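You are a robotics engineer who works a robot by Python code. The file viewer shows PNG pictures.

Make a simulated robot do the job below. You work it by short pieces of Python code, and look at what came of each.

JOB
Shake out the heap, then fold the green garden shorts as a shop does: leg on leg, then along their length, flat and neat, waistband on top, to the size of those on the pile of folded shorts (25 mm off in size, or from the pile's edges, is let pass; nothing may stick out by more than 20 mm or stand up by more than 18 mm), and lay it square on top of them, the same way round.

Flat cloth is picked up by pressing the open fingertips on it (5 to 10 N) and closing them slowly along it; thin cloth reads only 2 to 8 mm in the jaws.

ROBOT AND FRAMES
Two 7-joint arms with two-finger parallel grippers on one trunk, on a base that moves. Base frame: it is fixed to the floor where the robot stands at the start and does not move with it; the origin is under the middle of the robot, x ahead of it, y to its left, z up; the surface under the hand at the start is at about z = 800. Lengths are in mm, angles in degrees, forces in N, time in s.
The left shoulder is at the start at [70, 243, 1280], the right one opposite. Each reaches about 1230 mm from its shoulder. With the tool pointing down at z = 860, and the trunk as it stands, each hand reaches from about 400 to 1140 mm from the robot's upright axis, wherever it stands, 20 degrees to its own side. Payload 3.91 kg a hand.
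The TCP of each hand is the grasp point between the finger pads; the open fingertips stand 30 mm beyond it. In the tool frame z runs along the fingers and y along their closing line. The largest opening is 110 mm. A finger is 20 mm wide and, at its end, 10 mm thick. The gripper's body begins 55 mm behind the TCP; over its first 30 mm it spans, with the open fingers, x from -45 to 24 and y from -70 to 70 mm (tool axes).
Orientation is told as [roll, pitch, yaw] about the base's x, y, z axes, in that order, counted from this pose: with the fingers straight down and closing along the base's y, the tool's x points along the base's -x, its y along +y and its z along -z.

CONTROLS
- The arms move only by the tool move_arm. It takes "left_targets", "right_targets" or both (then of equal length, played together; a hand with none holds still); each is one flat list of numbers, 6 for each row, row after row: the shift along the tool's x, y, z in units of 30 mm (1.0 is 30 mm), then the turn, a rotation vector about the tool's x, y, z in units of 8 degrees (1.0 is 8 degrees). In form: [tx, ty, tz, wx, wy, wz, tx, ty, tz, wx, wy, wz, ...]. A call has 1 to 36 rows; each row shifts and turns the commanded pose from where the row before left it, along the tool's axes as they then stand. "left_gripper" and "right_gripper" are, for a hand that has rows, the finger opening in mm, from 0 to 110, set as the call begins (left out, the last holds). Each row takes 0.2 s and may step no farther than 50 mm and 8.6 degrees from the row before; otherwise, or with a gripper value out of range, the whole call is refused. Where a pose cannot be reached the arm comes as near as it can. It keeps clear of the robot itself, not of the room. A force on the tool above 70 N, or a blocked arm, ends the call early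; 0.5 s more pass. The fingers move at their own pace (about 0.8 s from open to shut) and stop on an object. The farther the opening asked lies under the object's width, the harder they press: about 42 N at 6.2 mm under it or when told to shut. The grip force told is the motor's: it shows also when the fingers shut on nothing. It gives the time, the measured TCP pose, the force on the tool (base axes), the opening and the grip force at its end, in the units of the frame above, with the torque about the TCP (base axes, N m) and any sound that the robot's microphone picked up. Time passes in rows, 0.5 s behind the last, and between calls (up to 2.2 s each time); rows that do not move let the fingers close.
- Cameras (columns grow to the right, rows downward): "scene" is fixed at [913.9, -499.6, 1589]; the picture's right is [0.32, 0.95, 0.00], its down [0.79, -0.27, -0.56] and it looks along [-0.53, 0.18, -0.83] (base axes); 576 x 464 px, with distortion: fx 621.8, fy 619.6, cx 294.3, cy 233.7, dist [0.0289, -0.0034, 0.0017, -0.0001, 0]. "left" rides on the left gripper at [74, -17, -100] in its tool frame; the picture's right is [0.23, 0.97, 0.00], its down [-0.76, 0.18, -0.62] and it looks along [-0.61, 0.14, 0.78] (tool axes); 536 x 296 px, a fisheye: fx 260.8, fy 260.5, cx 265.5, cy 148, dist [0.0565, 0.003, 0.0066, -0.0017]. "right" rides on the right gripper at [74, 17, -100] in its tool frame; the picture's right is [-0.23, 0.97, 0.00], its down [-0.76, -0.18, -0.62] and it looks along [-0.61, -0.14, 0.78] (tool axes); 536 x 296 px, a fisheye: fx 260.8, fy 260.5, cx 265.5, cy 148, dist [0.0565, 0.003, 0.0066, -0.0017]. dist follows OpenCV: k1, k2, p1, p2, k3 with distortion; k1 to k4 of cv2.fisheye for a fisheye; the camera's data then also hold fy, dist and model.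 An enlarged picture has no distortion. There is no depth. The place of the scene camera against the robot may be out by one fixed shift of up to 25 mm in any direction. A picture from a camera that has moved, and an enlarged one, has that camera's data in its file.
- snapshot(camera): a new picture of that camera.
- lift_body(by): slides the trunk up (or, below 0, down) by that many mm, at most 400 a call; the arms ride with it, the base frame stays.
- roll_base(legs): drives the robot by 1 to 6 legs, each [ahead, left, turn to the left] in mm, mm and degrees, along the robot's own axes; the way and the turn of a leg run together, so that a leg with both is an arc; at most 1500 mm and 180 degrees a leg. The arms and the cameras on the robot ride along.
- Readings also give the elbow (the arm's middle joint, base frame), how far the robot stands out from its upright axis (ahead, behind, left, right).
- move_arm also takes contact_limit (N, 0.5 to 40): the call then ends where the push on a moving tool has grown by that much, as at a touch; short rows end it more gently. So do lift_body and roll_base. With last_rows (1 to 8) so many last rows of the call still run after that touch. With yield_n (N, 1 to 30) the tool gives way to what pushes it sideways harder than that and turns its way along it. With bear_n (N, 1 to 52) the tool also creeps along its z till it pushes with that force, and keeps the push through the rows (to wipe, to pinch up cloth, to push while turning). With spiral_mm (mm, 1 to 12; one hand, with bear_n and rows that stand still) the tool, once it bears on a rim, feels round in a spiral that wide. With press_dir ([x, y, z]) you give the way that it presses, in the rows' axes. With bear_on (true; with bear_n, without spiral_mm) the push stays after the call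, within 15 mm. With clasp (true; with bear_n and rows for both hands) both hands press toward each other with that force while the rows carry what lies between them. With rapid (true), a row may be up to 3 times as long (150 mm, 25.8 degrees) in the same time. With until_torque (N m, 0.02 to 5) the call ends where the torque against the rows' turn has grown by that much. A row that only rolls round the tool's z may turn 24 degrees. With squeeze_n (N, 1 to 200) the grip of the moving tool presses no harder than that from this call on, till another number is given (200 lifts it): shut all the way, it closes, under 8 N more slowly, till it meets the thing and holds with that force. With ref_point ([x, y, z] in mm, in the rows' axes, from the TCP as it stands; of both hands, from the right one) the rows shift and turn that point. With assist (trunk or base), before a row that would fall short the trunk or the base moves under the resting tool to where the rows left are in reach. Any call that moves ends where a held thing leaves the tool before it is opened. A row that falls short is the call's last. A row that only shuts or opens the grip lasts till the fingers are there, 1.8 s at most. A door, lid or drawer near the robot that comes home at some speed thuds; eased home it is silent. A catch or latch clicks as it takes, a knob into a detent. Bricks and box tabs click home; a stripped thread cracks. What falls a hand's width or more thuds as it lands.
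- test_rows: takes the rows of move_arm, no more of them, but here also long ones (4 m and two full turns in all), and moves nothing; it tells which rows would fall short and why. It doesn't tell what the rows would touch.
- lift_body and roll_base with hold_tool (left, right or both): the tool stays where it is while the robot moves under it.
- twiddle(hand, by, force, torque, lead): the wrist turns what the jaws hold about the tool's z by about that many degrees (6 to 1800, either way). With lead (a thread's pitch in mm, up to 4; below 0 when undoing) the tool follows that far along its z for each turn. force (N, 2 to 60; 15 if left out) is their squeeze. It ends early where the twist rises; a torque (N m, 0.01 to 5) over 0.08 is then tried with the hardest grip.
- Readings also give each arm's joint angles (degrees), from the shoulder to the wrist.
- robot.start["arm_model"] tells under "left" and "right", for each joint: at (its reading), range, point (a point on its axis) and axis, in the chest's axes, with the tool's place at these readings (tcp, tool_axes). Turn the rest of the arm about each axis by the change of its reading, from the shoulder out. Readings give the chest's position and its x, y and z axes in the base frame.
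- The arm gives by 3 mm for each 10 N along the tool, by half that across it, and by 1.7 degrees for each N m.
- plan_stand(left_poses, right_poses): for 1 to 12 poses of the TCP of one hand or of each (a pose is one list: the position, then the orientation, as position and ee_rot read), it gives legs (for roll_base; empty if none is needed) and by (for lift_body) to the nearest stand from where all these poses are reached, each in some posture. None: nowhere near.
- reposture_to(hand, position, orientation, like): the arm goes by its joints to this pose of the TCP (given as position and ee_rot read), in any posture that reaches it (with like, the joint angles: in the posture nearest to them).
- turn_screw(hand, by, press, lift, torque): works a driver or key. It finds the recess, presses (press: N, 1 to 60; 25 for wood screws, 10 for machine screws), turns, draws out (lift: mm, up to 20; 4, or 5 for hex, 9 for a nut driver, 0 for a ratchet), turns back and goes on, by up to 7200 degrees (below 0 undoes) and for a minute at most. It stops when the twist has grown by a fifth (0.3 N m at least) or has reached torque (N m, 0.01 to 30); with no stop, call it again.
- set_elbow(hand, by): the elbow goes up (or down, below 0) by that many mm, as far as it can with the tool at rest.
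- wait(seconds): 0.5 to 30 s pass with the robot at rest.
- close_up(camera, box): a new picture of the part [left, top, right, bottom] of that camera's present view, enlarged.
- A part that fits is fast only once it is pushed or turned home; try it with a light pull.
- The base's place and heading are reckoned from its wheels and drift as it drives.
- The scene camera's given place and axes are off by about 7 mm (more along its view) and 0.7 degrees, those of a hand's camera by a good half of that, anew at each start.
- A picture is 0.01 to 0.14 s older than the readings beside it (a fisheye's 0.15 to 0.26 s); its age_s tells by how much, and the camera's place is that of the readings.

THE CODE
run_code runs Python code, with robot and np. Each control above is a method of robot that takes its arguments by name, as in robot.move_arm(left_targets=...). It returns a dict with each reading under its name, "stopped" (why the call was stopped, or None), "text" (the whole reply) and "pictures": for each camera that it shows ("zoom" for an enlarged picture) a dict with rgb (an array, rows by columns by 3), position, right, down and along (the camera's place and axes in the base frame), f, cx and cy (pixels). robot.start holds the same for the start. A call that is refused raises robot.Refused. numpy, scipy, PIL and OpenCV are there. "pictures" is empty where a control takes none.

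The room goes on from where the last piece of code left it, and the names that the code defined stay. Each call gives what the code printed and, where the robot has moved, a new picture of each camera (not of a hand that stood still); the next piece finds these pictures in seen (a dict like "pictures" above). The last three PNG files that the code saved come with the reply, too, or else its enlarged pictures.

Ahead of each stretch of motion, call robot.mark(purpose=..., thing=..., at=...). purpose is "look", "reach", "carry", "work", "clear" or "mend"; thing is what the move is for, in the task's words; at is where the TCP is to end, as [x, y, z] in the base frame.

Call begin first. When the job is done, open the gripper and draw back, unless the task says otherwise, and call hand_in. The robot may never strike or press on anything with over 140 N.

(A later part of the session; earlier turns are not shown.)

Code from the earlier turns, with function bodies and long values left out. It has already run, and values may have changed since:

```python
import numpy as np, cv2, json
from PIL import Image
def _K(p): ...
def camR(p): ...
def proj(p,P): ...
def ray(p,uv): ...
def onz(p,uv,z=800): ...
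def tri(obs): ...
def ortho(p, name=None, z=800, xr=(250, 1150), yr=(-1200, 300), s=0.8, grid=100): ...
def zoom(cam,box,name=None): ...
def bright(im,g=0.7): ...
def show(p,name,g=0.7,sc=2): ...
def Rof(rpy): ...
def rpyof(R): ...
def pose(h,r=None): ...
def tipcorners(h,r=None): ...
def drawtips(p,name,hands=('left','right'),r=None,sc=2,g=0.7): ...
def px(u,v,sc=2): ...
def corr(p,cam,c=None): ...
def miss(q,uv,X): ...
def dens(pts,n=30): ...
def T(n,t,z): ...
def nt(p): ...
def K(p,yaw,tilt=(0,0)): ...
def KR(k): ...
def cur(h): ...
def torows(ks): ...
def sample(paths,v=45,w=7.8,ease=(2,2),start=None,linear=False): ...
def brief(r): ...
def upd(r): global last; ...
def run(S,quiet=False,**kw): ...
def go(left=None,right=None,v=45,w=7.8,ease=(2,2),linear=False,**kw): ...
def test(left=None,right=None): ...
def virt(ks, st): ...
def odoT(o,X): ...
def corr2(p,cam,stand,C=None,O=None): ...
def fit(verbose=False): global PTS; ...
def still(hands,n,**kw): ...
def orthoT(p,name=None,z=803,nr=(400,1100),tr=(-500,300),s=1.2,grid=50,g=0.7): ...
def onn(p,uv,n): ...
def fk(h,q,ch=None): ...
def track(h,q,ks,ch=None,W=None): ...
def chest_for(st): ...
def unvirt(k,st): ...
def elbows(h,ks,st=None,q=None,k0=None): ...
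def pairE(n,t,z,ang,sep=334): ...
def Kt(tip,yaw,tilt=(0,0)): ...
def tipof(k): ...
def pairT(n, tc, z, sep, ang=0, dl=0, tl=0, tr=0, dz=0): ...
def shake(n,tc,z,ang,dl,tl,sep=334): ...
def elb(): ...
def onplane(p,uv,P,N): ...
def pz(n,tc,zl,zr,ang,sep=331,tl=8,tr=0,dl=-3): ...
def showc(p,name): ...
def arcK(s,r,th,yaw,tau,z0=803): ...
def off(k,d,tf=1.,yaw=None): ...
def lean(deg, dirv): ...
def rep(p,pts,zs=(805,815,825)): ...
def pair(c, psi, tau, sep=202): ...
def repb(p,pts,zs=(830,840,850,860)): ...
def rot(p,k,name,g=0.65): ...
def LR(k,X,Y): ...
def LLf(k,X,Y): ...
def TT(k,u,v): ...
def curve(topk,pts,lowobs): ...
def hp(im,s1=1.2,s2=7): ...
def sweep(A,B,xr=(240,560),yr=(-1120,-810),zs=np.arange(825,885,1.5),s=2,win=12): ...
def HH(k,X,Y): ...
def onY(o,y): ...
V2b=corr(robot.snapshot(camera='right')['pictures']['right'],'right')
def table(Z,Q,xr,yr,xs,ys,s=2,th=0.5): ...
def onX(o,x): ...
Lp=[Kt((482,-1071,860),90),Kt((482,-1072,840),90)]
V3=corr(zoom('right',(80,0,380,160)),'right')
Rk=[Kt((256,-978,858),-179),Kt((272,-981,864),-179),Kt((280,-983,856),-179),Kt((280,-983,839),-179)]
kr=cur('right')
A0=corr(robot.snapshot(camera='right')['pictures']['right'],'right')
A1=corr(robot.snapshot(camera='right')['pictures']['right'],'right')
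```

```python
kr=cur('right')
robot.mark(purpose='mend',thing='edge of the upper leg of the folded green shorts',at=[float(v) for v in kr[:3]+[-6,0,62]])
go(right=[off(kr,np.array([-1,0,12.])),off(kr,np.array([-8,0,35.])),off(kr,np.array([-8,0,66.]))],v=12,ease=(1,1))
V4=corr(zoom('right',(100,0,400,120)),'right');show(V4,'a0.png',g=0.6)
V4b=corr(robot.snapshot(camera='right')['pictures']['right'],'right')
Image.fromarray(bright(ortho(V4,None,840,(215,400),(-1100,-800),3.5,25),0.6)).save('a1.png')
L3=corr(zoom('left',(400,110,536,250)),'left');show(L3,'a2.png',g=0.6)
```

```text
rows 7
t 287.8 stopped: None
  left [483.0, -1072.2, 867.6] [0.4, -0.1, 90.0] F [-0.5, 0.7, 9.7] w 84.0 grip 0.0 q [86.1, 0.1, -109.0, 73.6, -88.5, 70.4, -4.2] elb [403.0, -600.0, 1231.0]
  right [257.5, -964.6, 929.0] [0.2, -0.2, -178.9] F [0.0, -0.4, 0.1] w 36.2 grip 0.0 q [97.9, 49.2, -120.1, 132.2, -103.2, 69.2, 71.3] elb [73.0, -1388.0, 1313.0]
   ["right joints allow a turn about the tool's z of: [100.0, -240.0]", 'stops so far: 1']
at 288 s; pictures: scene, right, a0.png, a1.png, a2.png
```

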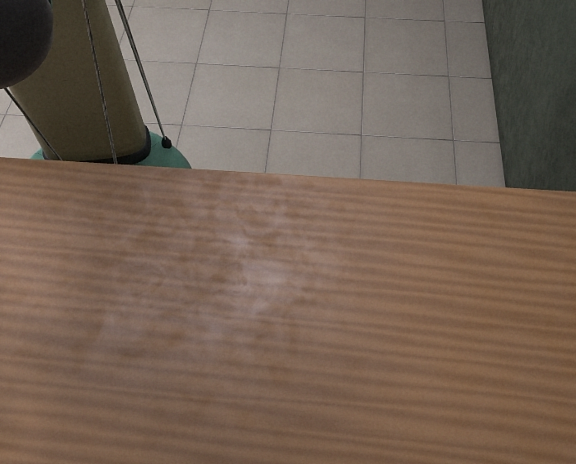

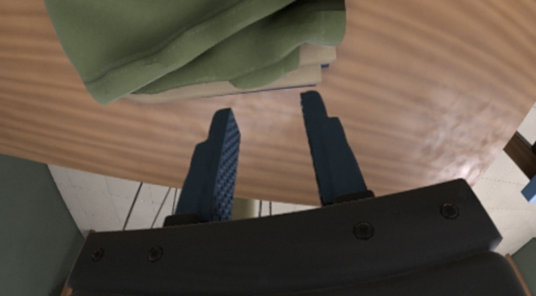

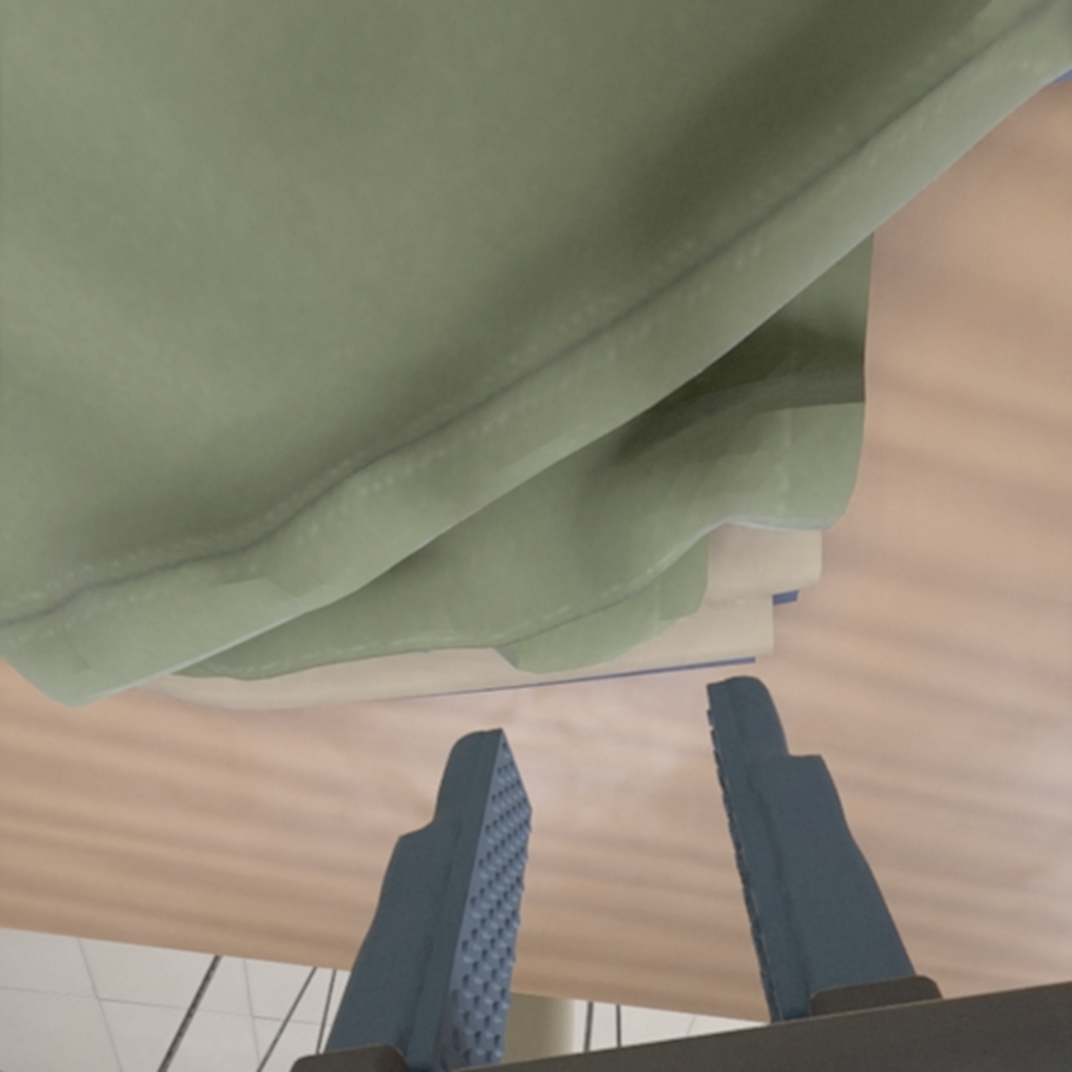

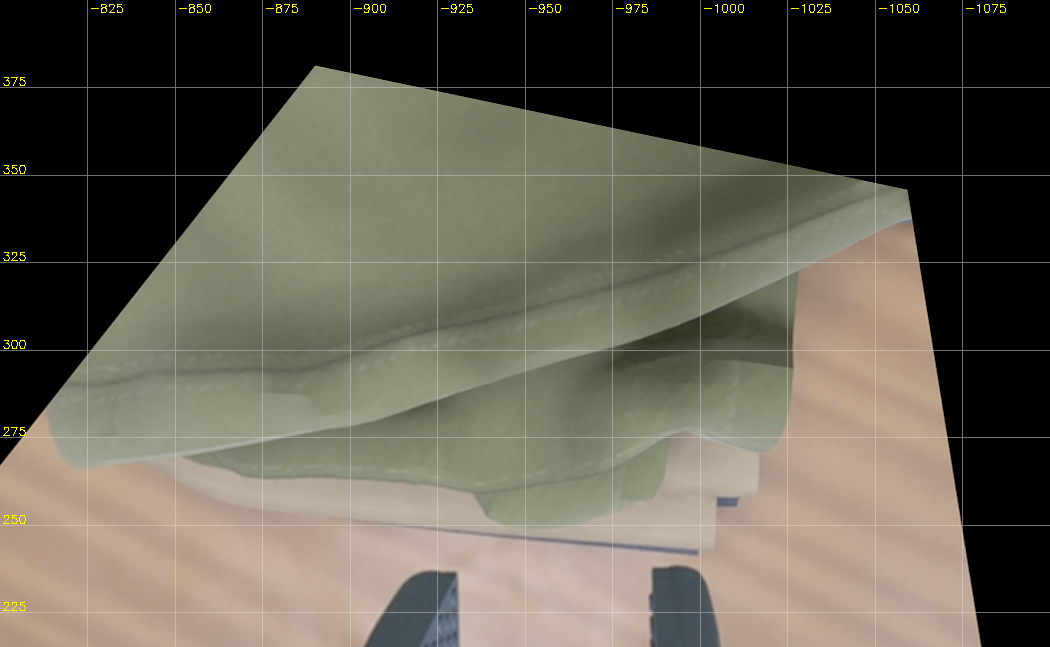

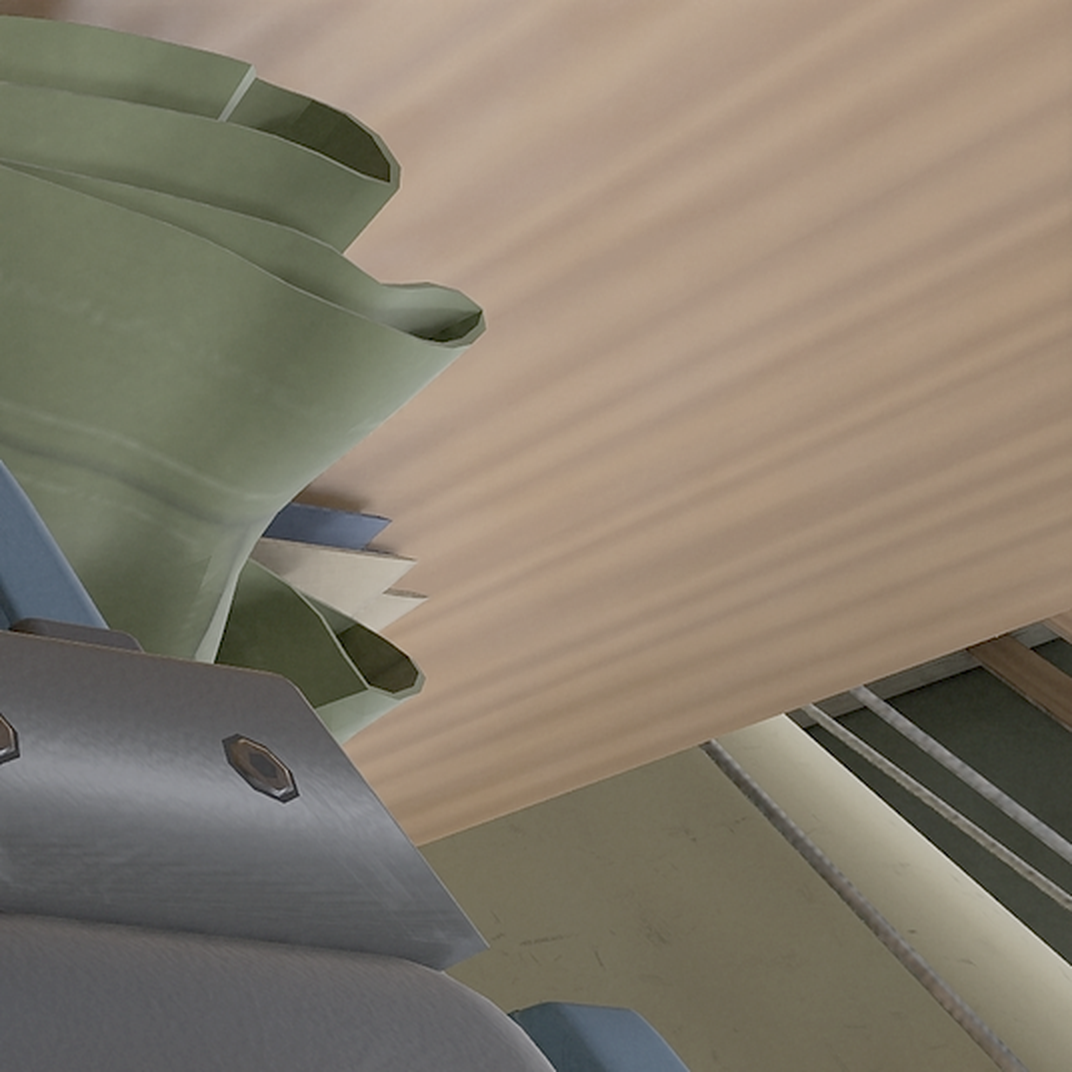

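```python
print(tri([(V4,px(865,402)),(L3,px(367,688))]))
print(tri([(V4,px(832,526)),(L3,px(424,682))]))
print(tri([(V4,px(855,490)),(L3,px(410,695))]))
print('pile',tri([(V4,px(820,582)),(L3,px(415,560))]),tri([(V4,px(772,652)),(L3,px(428,597))]))
repb(V4,{'valley':(860,330),'waist edge':(875,232),'waist edge2':(700,372),'waist edge3':(560,462),'low leg':(530,672),'low leg hem':(700,608)},zs=(835,842,850))
```

```text
(array([  299.4, -1020.6,   858.1]), [1.4, 1.4])
(array([  275.6, -1015.8,   850.4]), [1.3, 1.3])
(array([  284.4, -1018.3,   856. ]), [2.5, 2.5])
pile (array([  251.6, -1019.1,   818.8]), [2.0, 2.0]) (array([  232.7, -1005.8,   815.6]), [1.8, 1.8])
valley [(307, -1027), (308, -1025), (309, -1023)]
waist edge [(322, -1030), (323, -1028), (323, -1026)]
waist edge2 [(307, -994), (308, -993), (309, -993)]
waist edge3 [(296, -961), (297, -962), (299, -963)]
low leg [(249, -941), (252, -943), (255, -944)]
low leg hem [(256, -988), (259, -987), (262, -987)]
at 288 s; pictures: none, as the robot has not moved
```

```python
Rk=[Kt((285,-995,897),-179),Kt((302,-1009,878),-179),Kt((303,-1010,858),-179),Kt((298,-1010,841),-179),Kt((288,-1008,837),-179),Kt((270,-1003,836.5),-179)]
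robot.mark(purpose='mend',thing='edge of the upper leg of the folded green shorts',at=[float(v) for v in Rk[-1][:3]])
go(right=Rk[:2],v=20,ease=(1,0),right_gripper=4)
go(right=Rk[2:],v=7,ease=(0,1))
A1=corr(zoom('right',(120,0,420,180)),'right');show(A1,'a0.png',g=0.6)
Image.fromarray(bright(ortho(A1,None,838,(215,400),(-1100,-800),3.5,25),0.6)).save('a1.png')
L3=corr(zoom('left',(400,110,536,250)),'left');show(L3,'a2.png',g=0.6)
```

```text
rows 5
t 289.3 stopped: None
  left [483.0, -1072.2, 867.7] [0.4, -0.1, 90.0] F [-0.1, 0.9, 9.5] w 84.0 grip 0.4 q [86.2, 0.1, -109.0, 73.8, -88.5, 70.5, -4.2] elb [403.0, -599.0, 1230.0]
  right [302.3, -1009.7, 908.2] [0.1, -0.3, -178.8] F [-0.2, -0.5, 0.0] w 4.6 grip 0.0 q [97.5, 50.9, -121.0, 125.5, -101.6, 67.2, 62.8] elb [59.0, -1397.0, 1308.0]
   ["right joints allow a turn about the tool's z of: [110.0, -230.0]", 'stops so far: 1']
rows 11
t 291.8 stopped: None
  left [482.9, -1072.2, 867.7] [0.4, -0.1, 90.0] F [0.1, 0.7, 9.5] w 84.0 grip 0.0 q [86.1, 0.1, -109.0, 73.7, -88.5, 70.4, -4.2] elb [403.0, -599.0, 1231.0]
  right [271.2, -1002.1, 867.1] [0.2, 0.2, -179.4] F [1.1, -1.0, 1.3] w 3.8 grip 0.1 q [93.6, 51.1, -122.6, 127.4, -108.2, 65.5, 67.5] elb [59.0, -1398.0, 1283.0]
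   ["right joints allow a turn about the tool's z of: [110.0, -240.0]", 'stops so far: 1']
at 292 s; pictures: scene, right, a0.png, a1.png, a2.png
```

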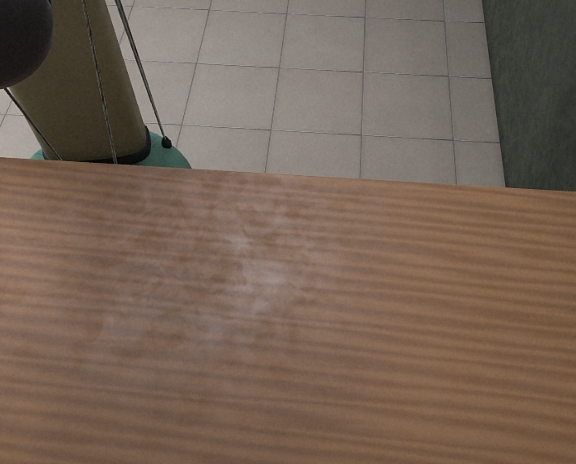

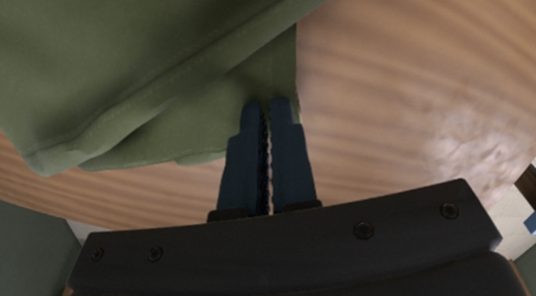

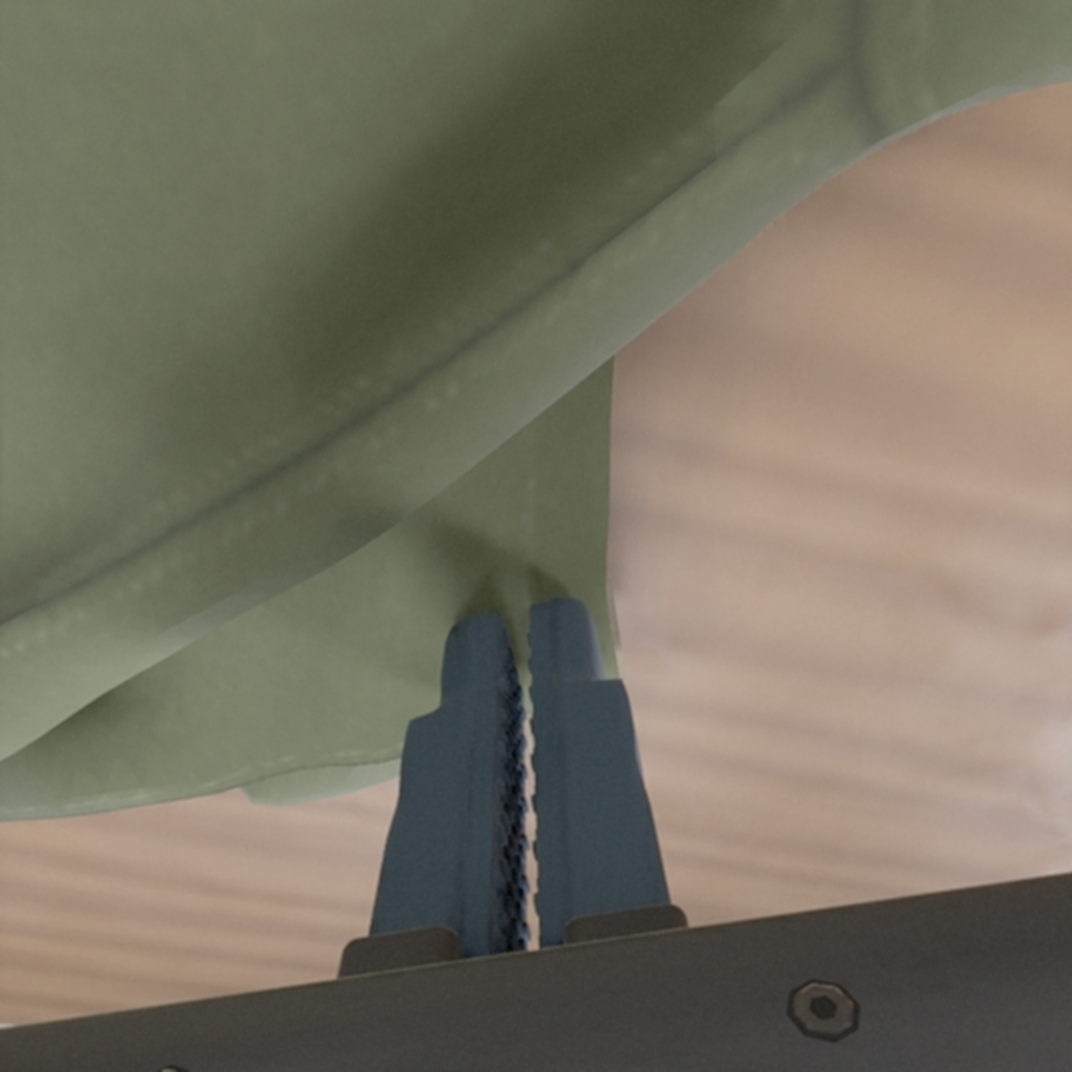

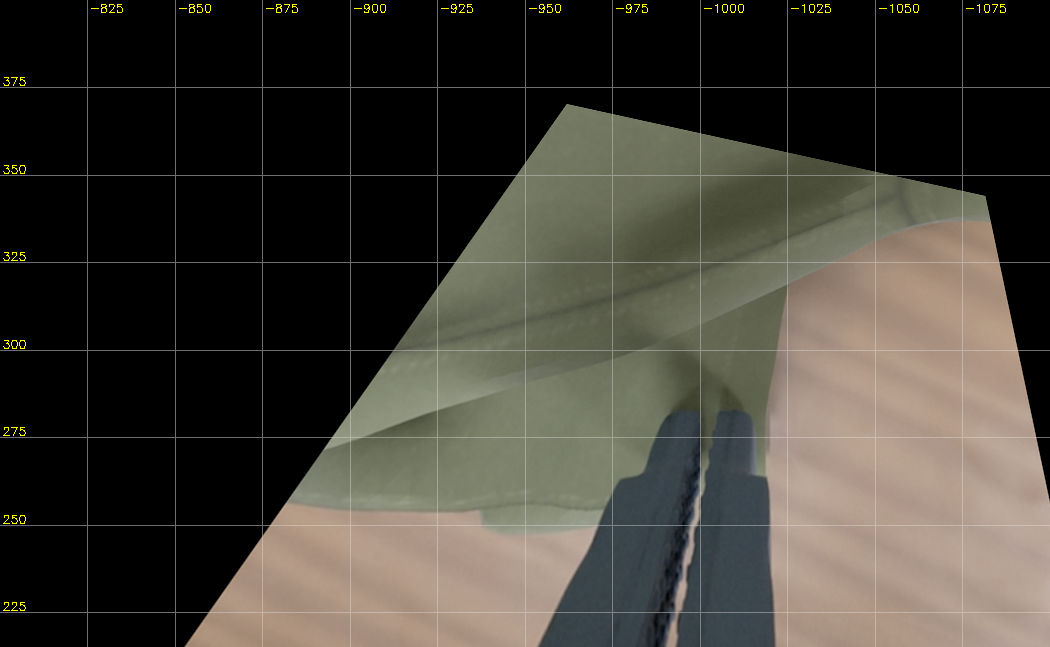

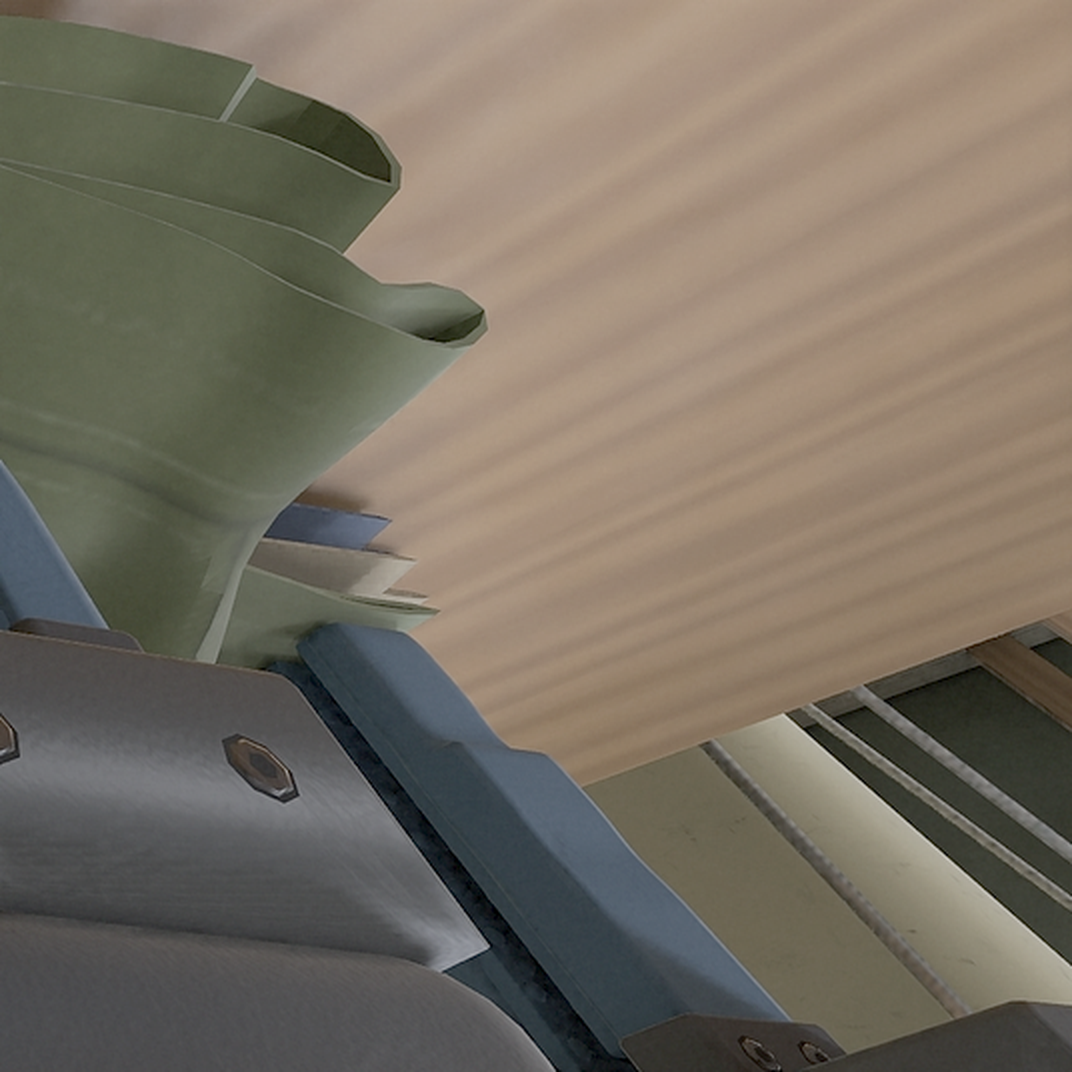

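```python
Rk=[Kt((262,-999,836.3),-179)]
robot.mark(purpose='work',thing='press the legs\' edge of the folded green shorts flat',at=[float(v) for v in Rk[-1][:3]])
go(right=Rk,v=4,ease=(0,1))
still(['right'],9,bear_n=20)
kr=cur('right')
robot.mark(purpose='clear',thing='folded green shorts',at=[float(v) for v in kr[:3]+[0,0,70]])
go(right=[off(kr,np.array([0,0,25.])),off(kr,np.array([0,10,75.]))],v=16,ease=(1,1))
V5=corr(zoom('right',(80,0,400,120)),'right');show(V5,'a0.png',g=0.6)
V5b=corr(robot.snapshot(camera='right')['pictures']['right'],'right')
Image.fromarray(bright(ortho(V5b,None,840,(215,400),(-1100,-800),3.5,25),0.6)).save('a1.png')
L3=corr(zoom('left',(400,110,536,250)),'left');show(L3,'a2.png',g=0.6)
```

```text
rows 3
t 292.9 stopped: None
  left [482.9, -1072.2, 867.6] [0.4, -0.1, 90.0] F [0.2, 0.6, 9.4] w 84.0 grip 0.1 q [86.1, 0.1, -109.0, 73.7, -88.5, 70.4, -4.2] elb [403.0, -599.0, 1231.0]
  right [261.7, -999.5, 866.2] [0.1, 0.2, -178.9] F [1.6, -1.5, 2.2] w 3.8 grip 0.1 q [93.3, 51.4, -122.7, 128.5, -109.1, 65.6, 68.0] elb [56.0, -1400.0, 1280.0]
   ["right joints allow a turn about the tool's z of: [110.0, -240.0]", 'stops so far: 1']
t 295.3 stopped: None
  left [482.8, -1071.9, 867.8] [0.3, 0.0, 90.0] F [0.8, -1.7, 7.9] w 84.0 grip 0.1 q [86.0, 0.1, -109.0, 73.5, -88.5, 70.4, -4.4] elb [403.0, -600.0, 1230.0]
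  right [261.7, -999.3, 864.7] [-0.5, 0.1, -178.9] F [-2.5, -3.1, 21.1] w 3.8 grip 0.0 q [92.9, 51.6, -122.4, 128.1, -108.8, 65.1, 67.4] elb [55.0, -1400.0, 1278.0]
   ["right joints allow a turn about the tool's z of: [110.0, -240.0]", 'stops so far: 1']
rows 6
t 297.0 stopped: None
  left [482.9, -1072.2, 867.5] [0.4, 0.0, 90.0] F [0.0, 1.1, 10.8] w 84.0 grip 0.1 q [86.0, 0.1, -109.0, 73.6, -88.5, 70.4, -4.2] elb [403.0, -600.0, 1230.0]
  right [261.4, -988.5, 932.8] [-0.2, 0.0, -179.0] F [0.0, -0.3, -0.2] w 4.1 grip 0.1 q [97.8, 52.4, -119.3, 131.7, -102.8, 69.6, 67.7] elb [48.0, -1403.0, 1310.0]
   ["right joints allow a turn about the tool's z of: [110.0, -240.0]", 'stops so far: 1']
at 297 s; pictures: scene, right, a0.png, a1.png, a2.png
```

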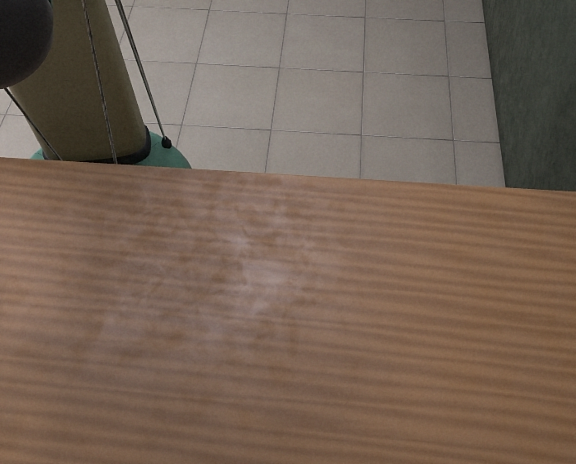

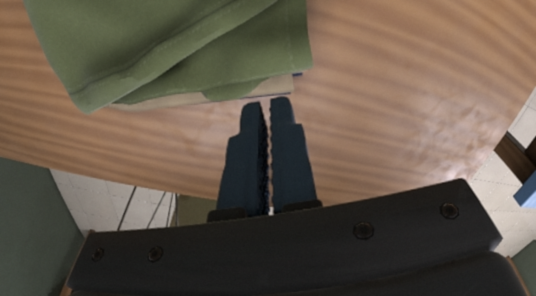

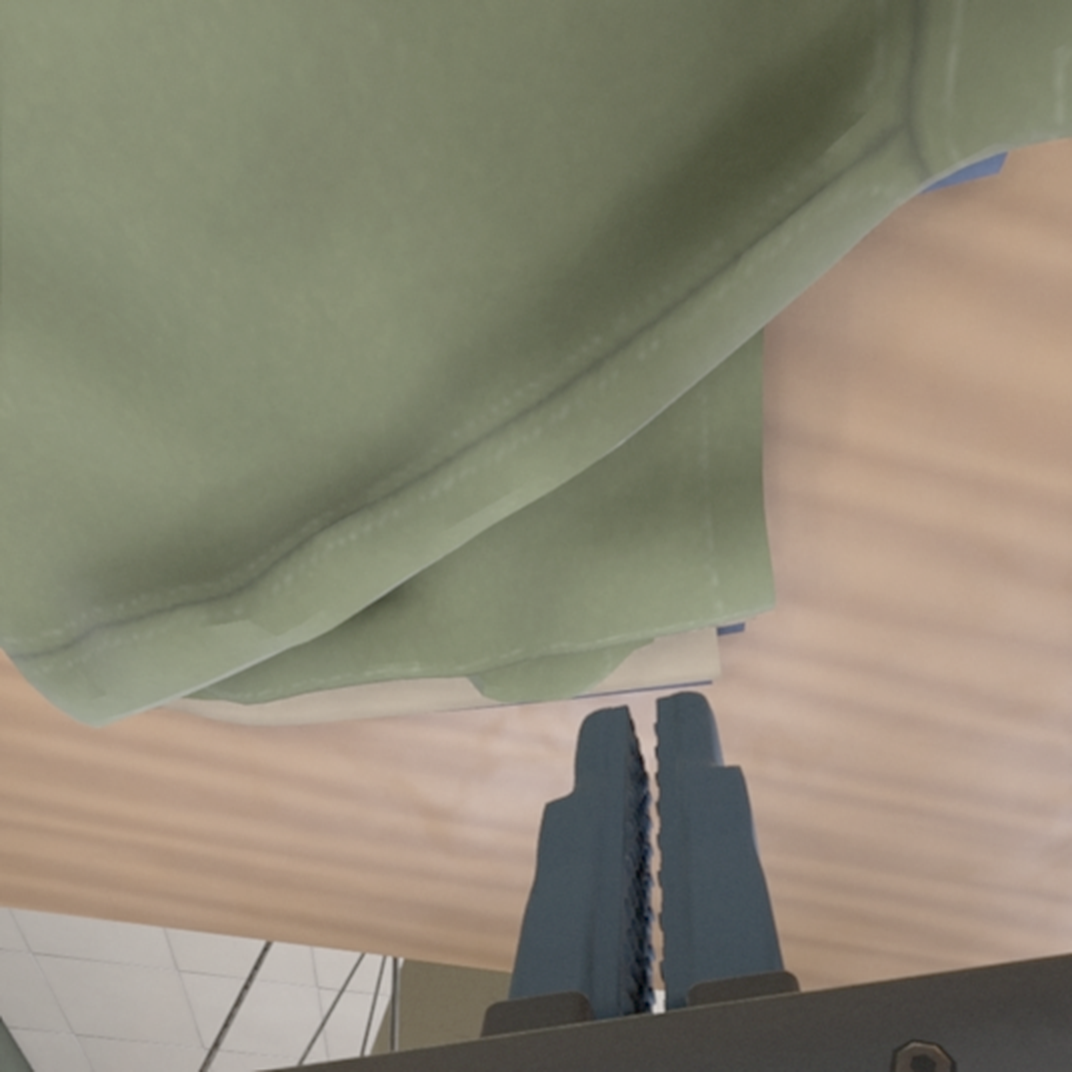

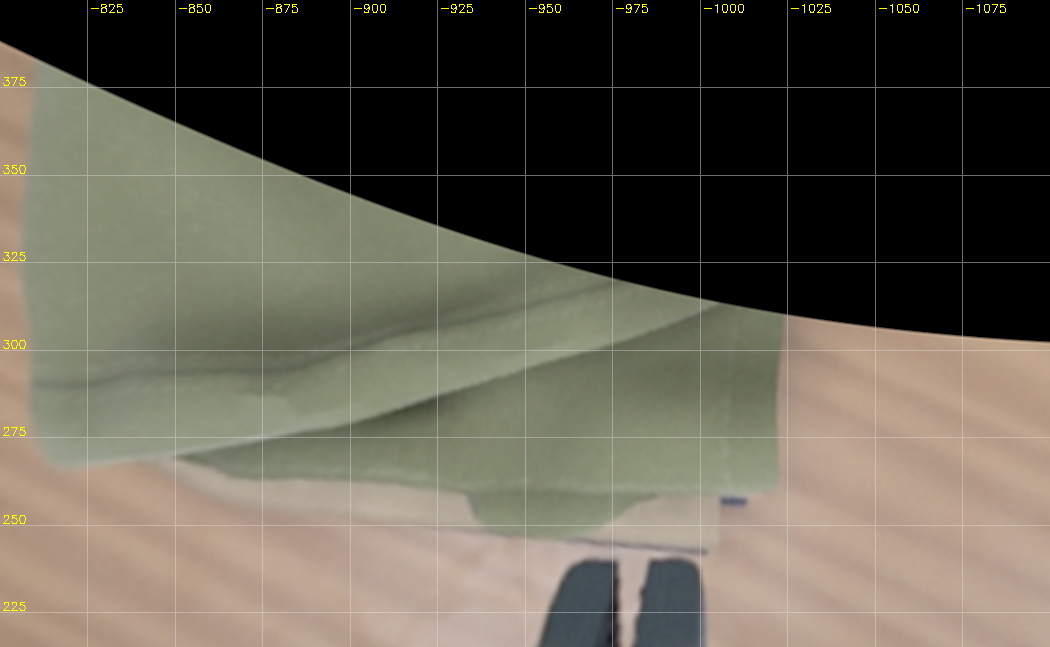

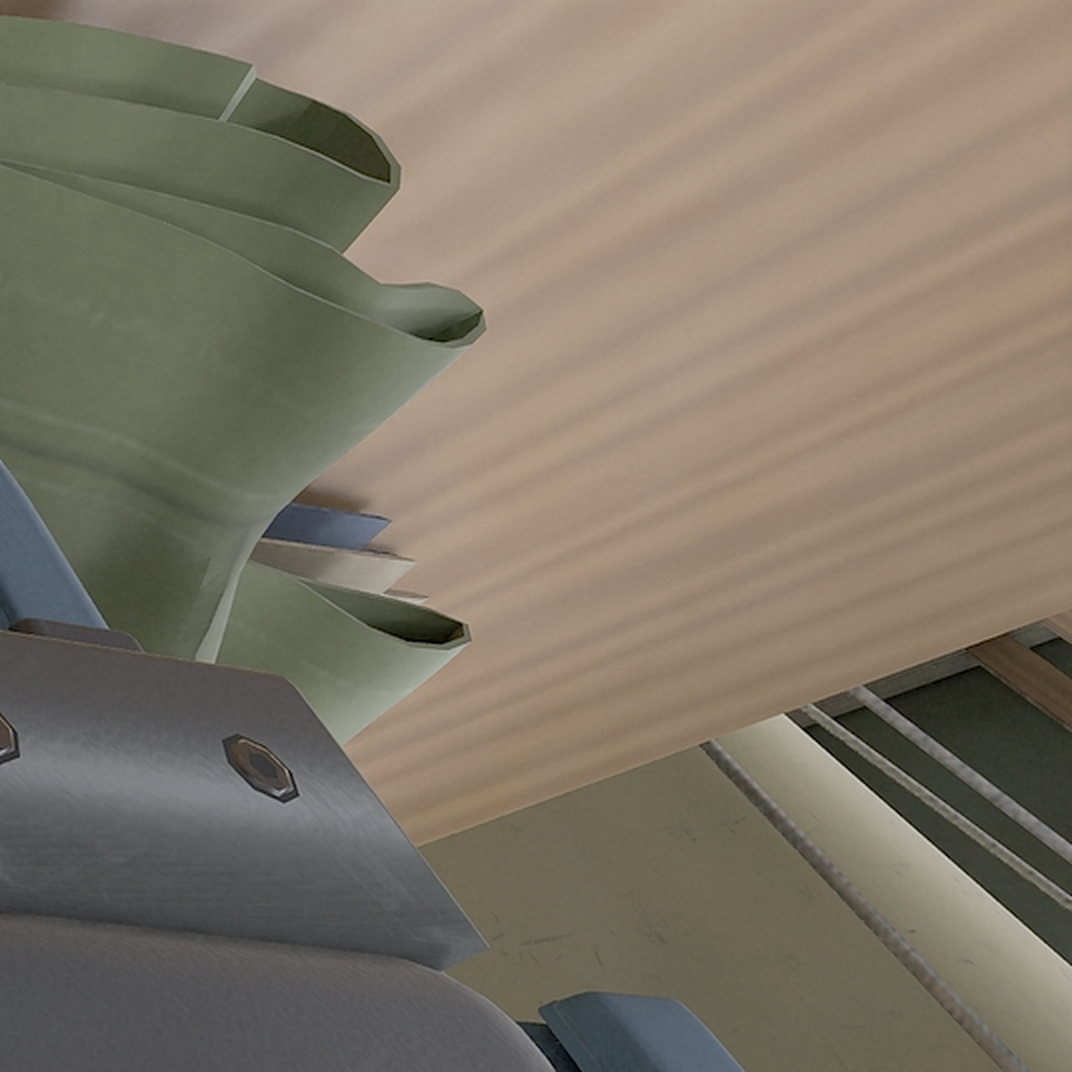

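```python
zlobe=zoom('right',(190,55,290,110));show(zlobe,'a2.png',g=0.6)
kl=cur('left')
Lp=[off(kl,np.array([0,0,20.])),Kt((484,-1040,930),84),Kt((480,-960,1040),75)]
Rp=[Kt((262,-975,960),-179),Kt((258,-950,1020),-179)]
Rp=[Kt((261.5,-987,910),-179)]+Rp
r=test(left=Lp,right=Rp)
if 'every row' in r['text']:
    robot.mark(purpose='clear',thing='folded green shorts',at=[float(v) for v in Lp[-1][:3]])
    go(left=Lp[:2],v=25,ease=(2,1))
    L4=corr(zoom('left',(120,0,500,200)),'left');L4b=corr(robot.snapshot(camera='left')['pictures']['left'],'left')
    go(left=Lp[2:],right=Rp[1:],v=35,right_gripper=60)
    L5=corr(zoom('left',(120,0,500,100)),'left');R5=corr(zoom('right',(100,0,440,5)),'right')
    show(L5,'a0.png');show(R5,'a1.png')
```

```text
every row is in reach
rows 6
t 298.6 stopped: None
  left [482.4, -1039.8, 955.7] [-0.5, 0.1, 84.2] F [0.2, 0.2, -0.3] w 84.0 grip 0.0 q [91.8, 5.2, -106.2, 82.2, -86.9, 73.9, -7.6] elb [416.0, -554.0, 1287.0]
  right [261.4, -988.8, 932.2] [-0.2, 0.0, -179.0] F [-0.1, -0.5, -0.2] w 4.1 grip 0.0 q [97.8, 52.4, -119.3, 131.8, -102.8, 69.6, 67.7] elb [47.0, -1404.0, 1310.0]
   ["left joints allow a turn about the tool's z of: [160.0, -180.0]", 'stops so far: 1']
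Traceback (most recent call last):
  File "code149", line 11, in <module>
    go(left=Lp[2:],right=Rp[1:],v=35,right_gripper=60)
    ~~^^^^^^^^^^^^^^^^^^^^^^^^^^^^^^^^^^^^^^^^^^^^^^^^
  File "code11", line 53, in go
    return run(sample(P,v,w,ease,linear=linear),**kw)
               ~~~~~~^^^^^^^^^^^^^^^^^^^^^^^^^^
  File "code11", line 23, in sample
    seg=np.max([np.maximum(np.linalg.norm(np.diff(A[h][:,:3],axis=0),axis=1)/v,np.linalg.norm(np.diff(A[h][:,3:],axis=0),axis=1)/w) for h in hs],axis=0)+1e-3
        ~~~~~~^^^^^^^^^^^^^^^^^^^^^^^^^^^^^^^^^^^^^^^^^^^^^^^^^^^^^^^^^^^^^^^^^^^^^^^^^^^^^^^^^^^^^^^^^^^^^^^^^^^^^^^^^^^^^^^^^^^^^^^^^^^^^^^^^^^^^^^^^^
ValueError: setting an array element with a sequence. The requested array has an inhomogeneous shape after 1 dimensions. The detected shape was (2,) + inhomogeneous part.
at 299 s; pictures: scene, left, a2.png
```

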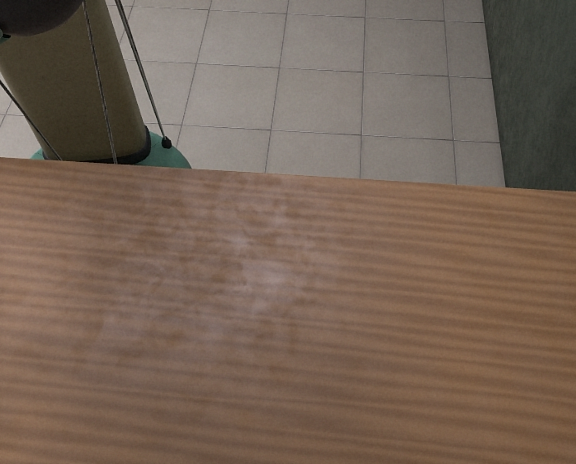

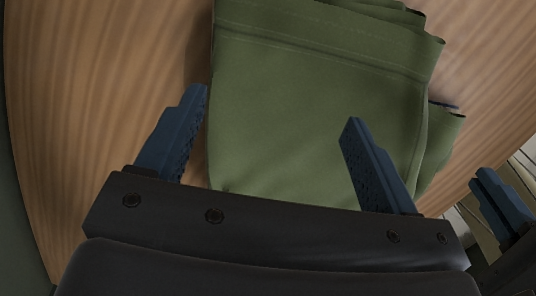

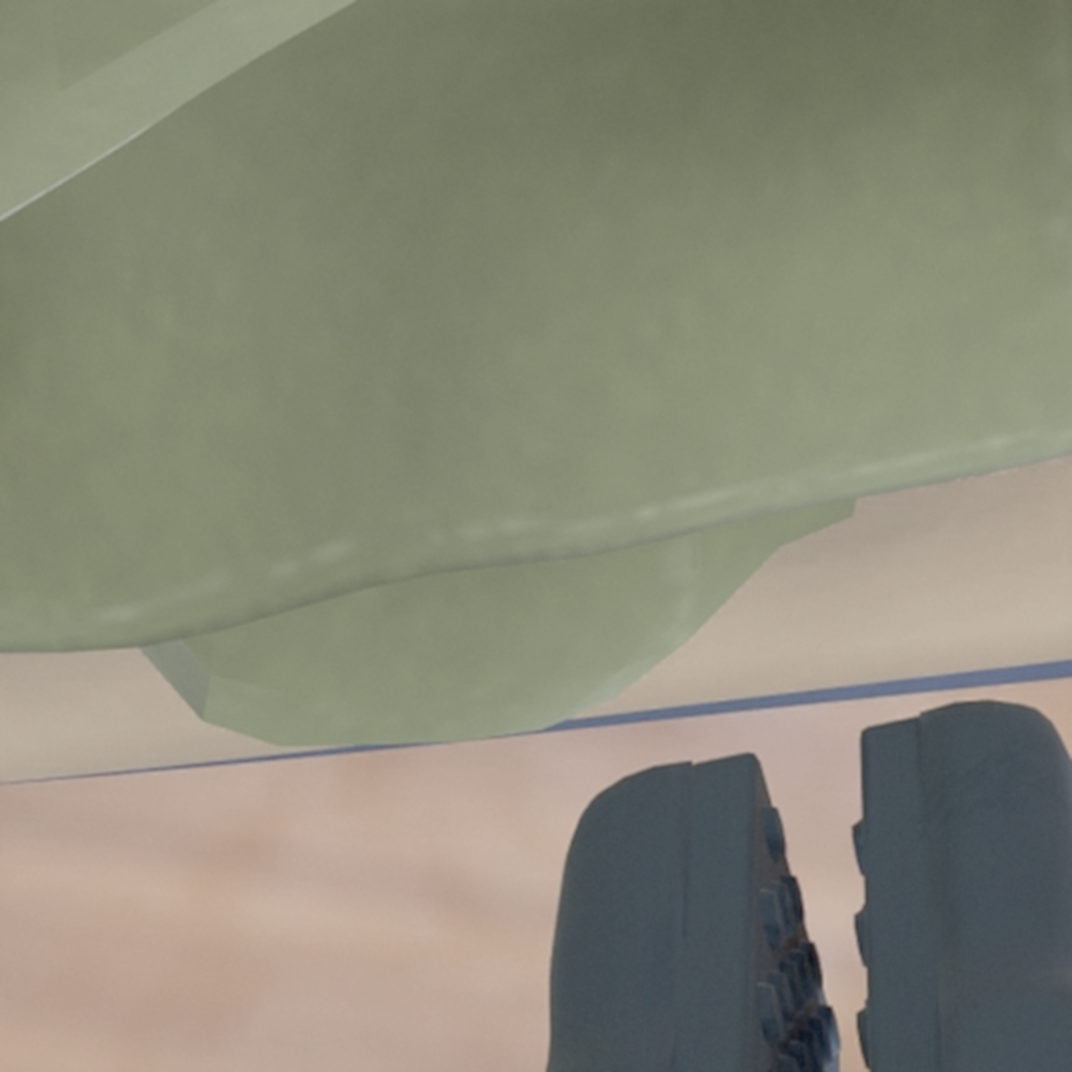

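```python
L4c=corr(zoom('left',(180,0,480,60)),'left')
R4=corr(zoom('right',(0,0,330,60)),'right');R4b=corr(robot.snapshot(camera='right')['pictures']['right'],'right')
Lp=[Kt((484,-990,990),82),Kt((482,-930,1045),80)]
Rp=[Kt((261,-972,965),-179),Kt((258,-940,1025),-179)]
r=test(left=Lp,right=Rp)
if 'every row' in r['text']:
    robot.mark(purpose='clear',thing='folded green shorts',at=[float(v) for v in Lp[-1][:3]])
    go(left=Lp,right=Rp,v=35,right_gripper=60)
    L5=corr(zoom('left',(150,0,480,60)),'left');R5=corr(zoom('right',(100,0,440,5)),'right')
    show(L5,'a0.png');show(R5,'a1.png');show(L4c,'a2.png')
```

```text
every row is in reach
rows 7
t 301.1 stopped: None
  left [482.2, -929.8, 1075.3] [0.0, -0.1, 80.1] F [0.2, 0.1, -0.3] w 84.0 grip 0.0 q [99.8, 17.7, -103.0, 96.0, -82.1, 79.1, -11.6] elb [418.0, -435.0, 1362.0]
  right [258.1, -939.6, 1055.1] [0.0, -0.3, -179.0] F [0.0, -0.1, -0.1] w 59.9 grip 0.0 q [106.5, 49.1, -112.1, 135.4, -89.5, 75.9, 71.4] elb [65.0, -1384.0, 1374.0]
   ["left joints allow a turn about the tool's z of: [160.0, -190.0]", "right joints allow a turn about the tool's z of: [100.0, -240.0]", 'stops so far: 1']
at 301 s; pictures: scene, right, left, a0.png, a1.png, a2.png
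```

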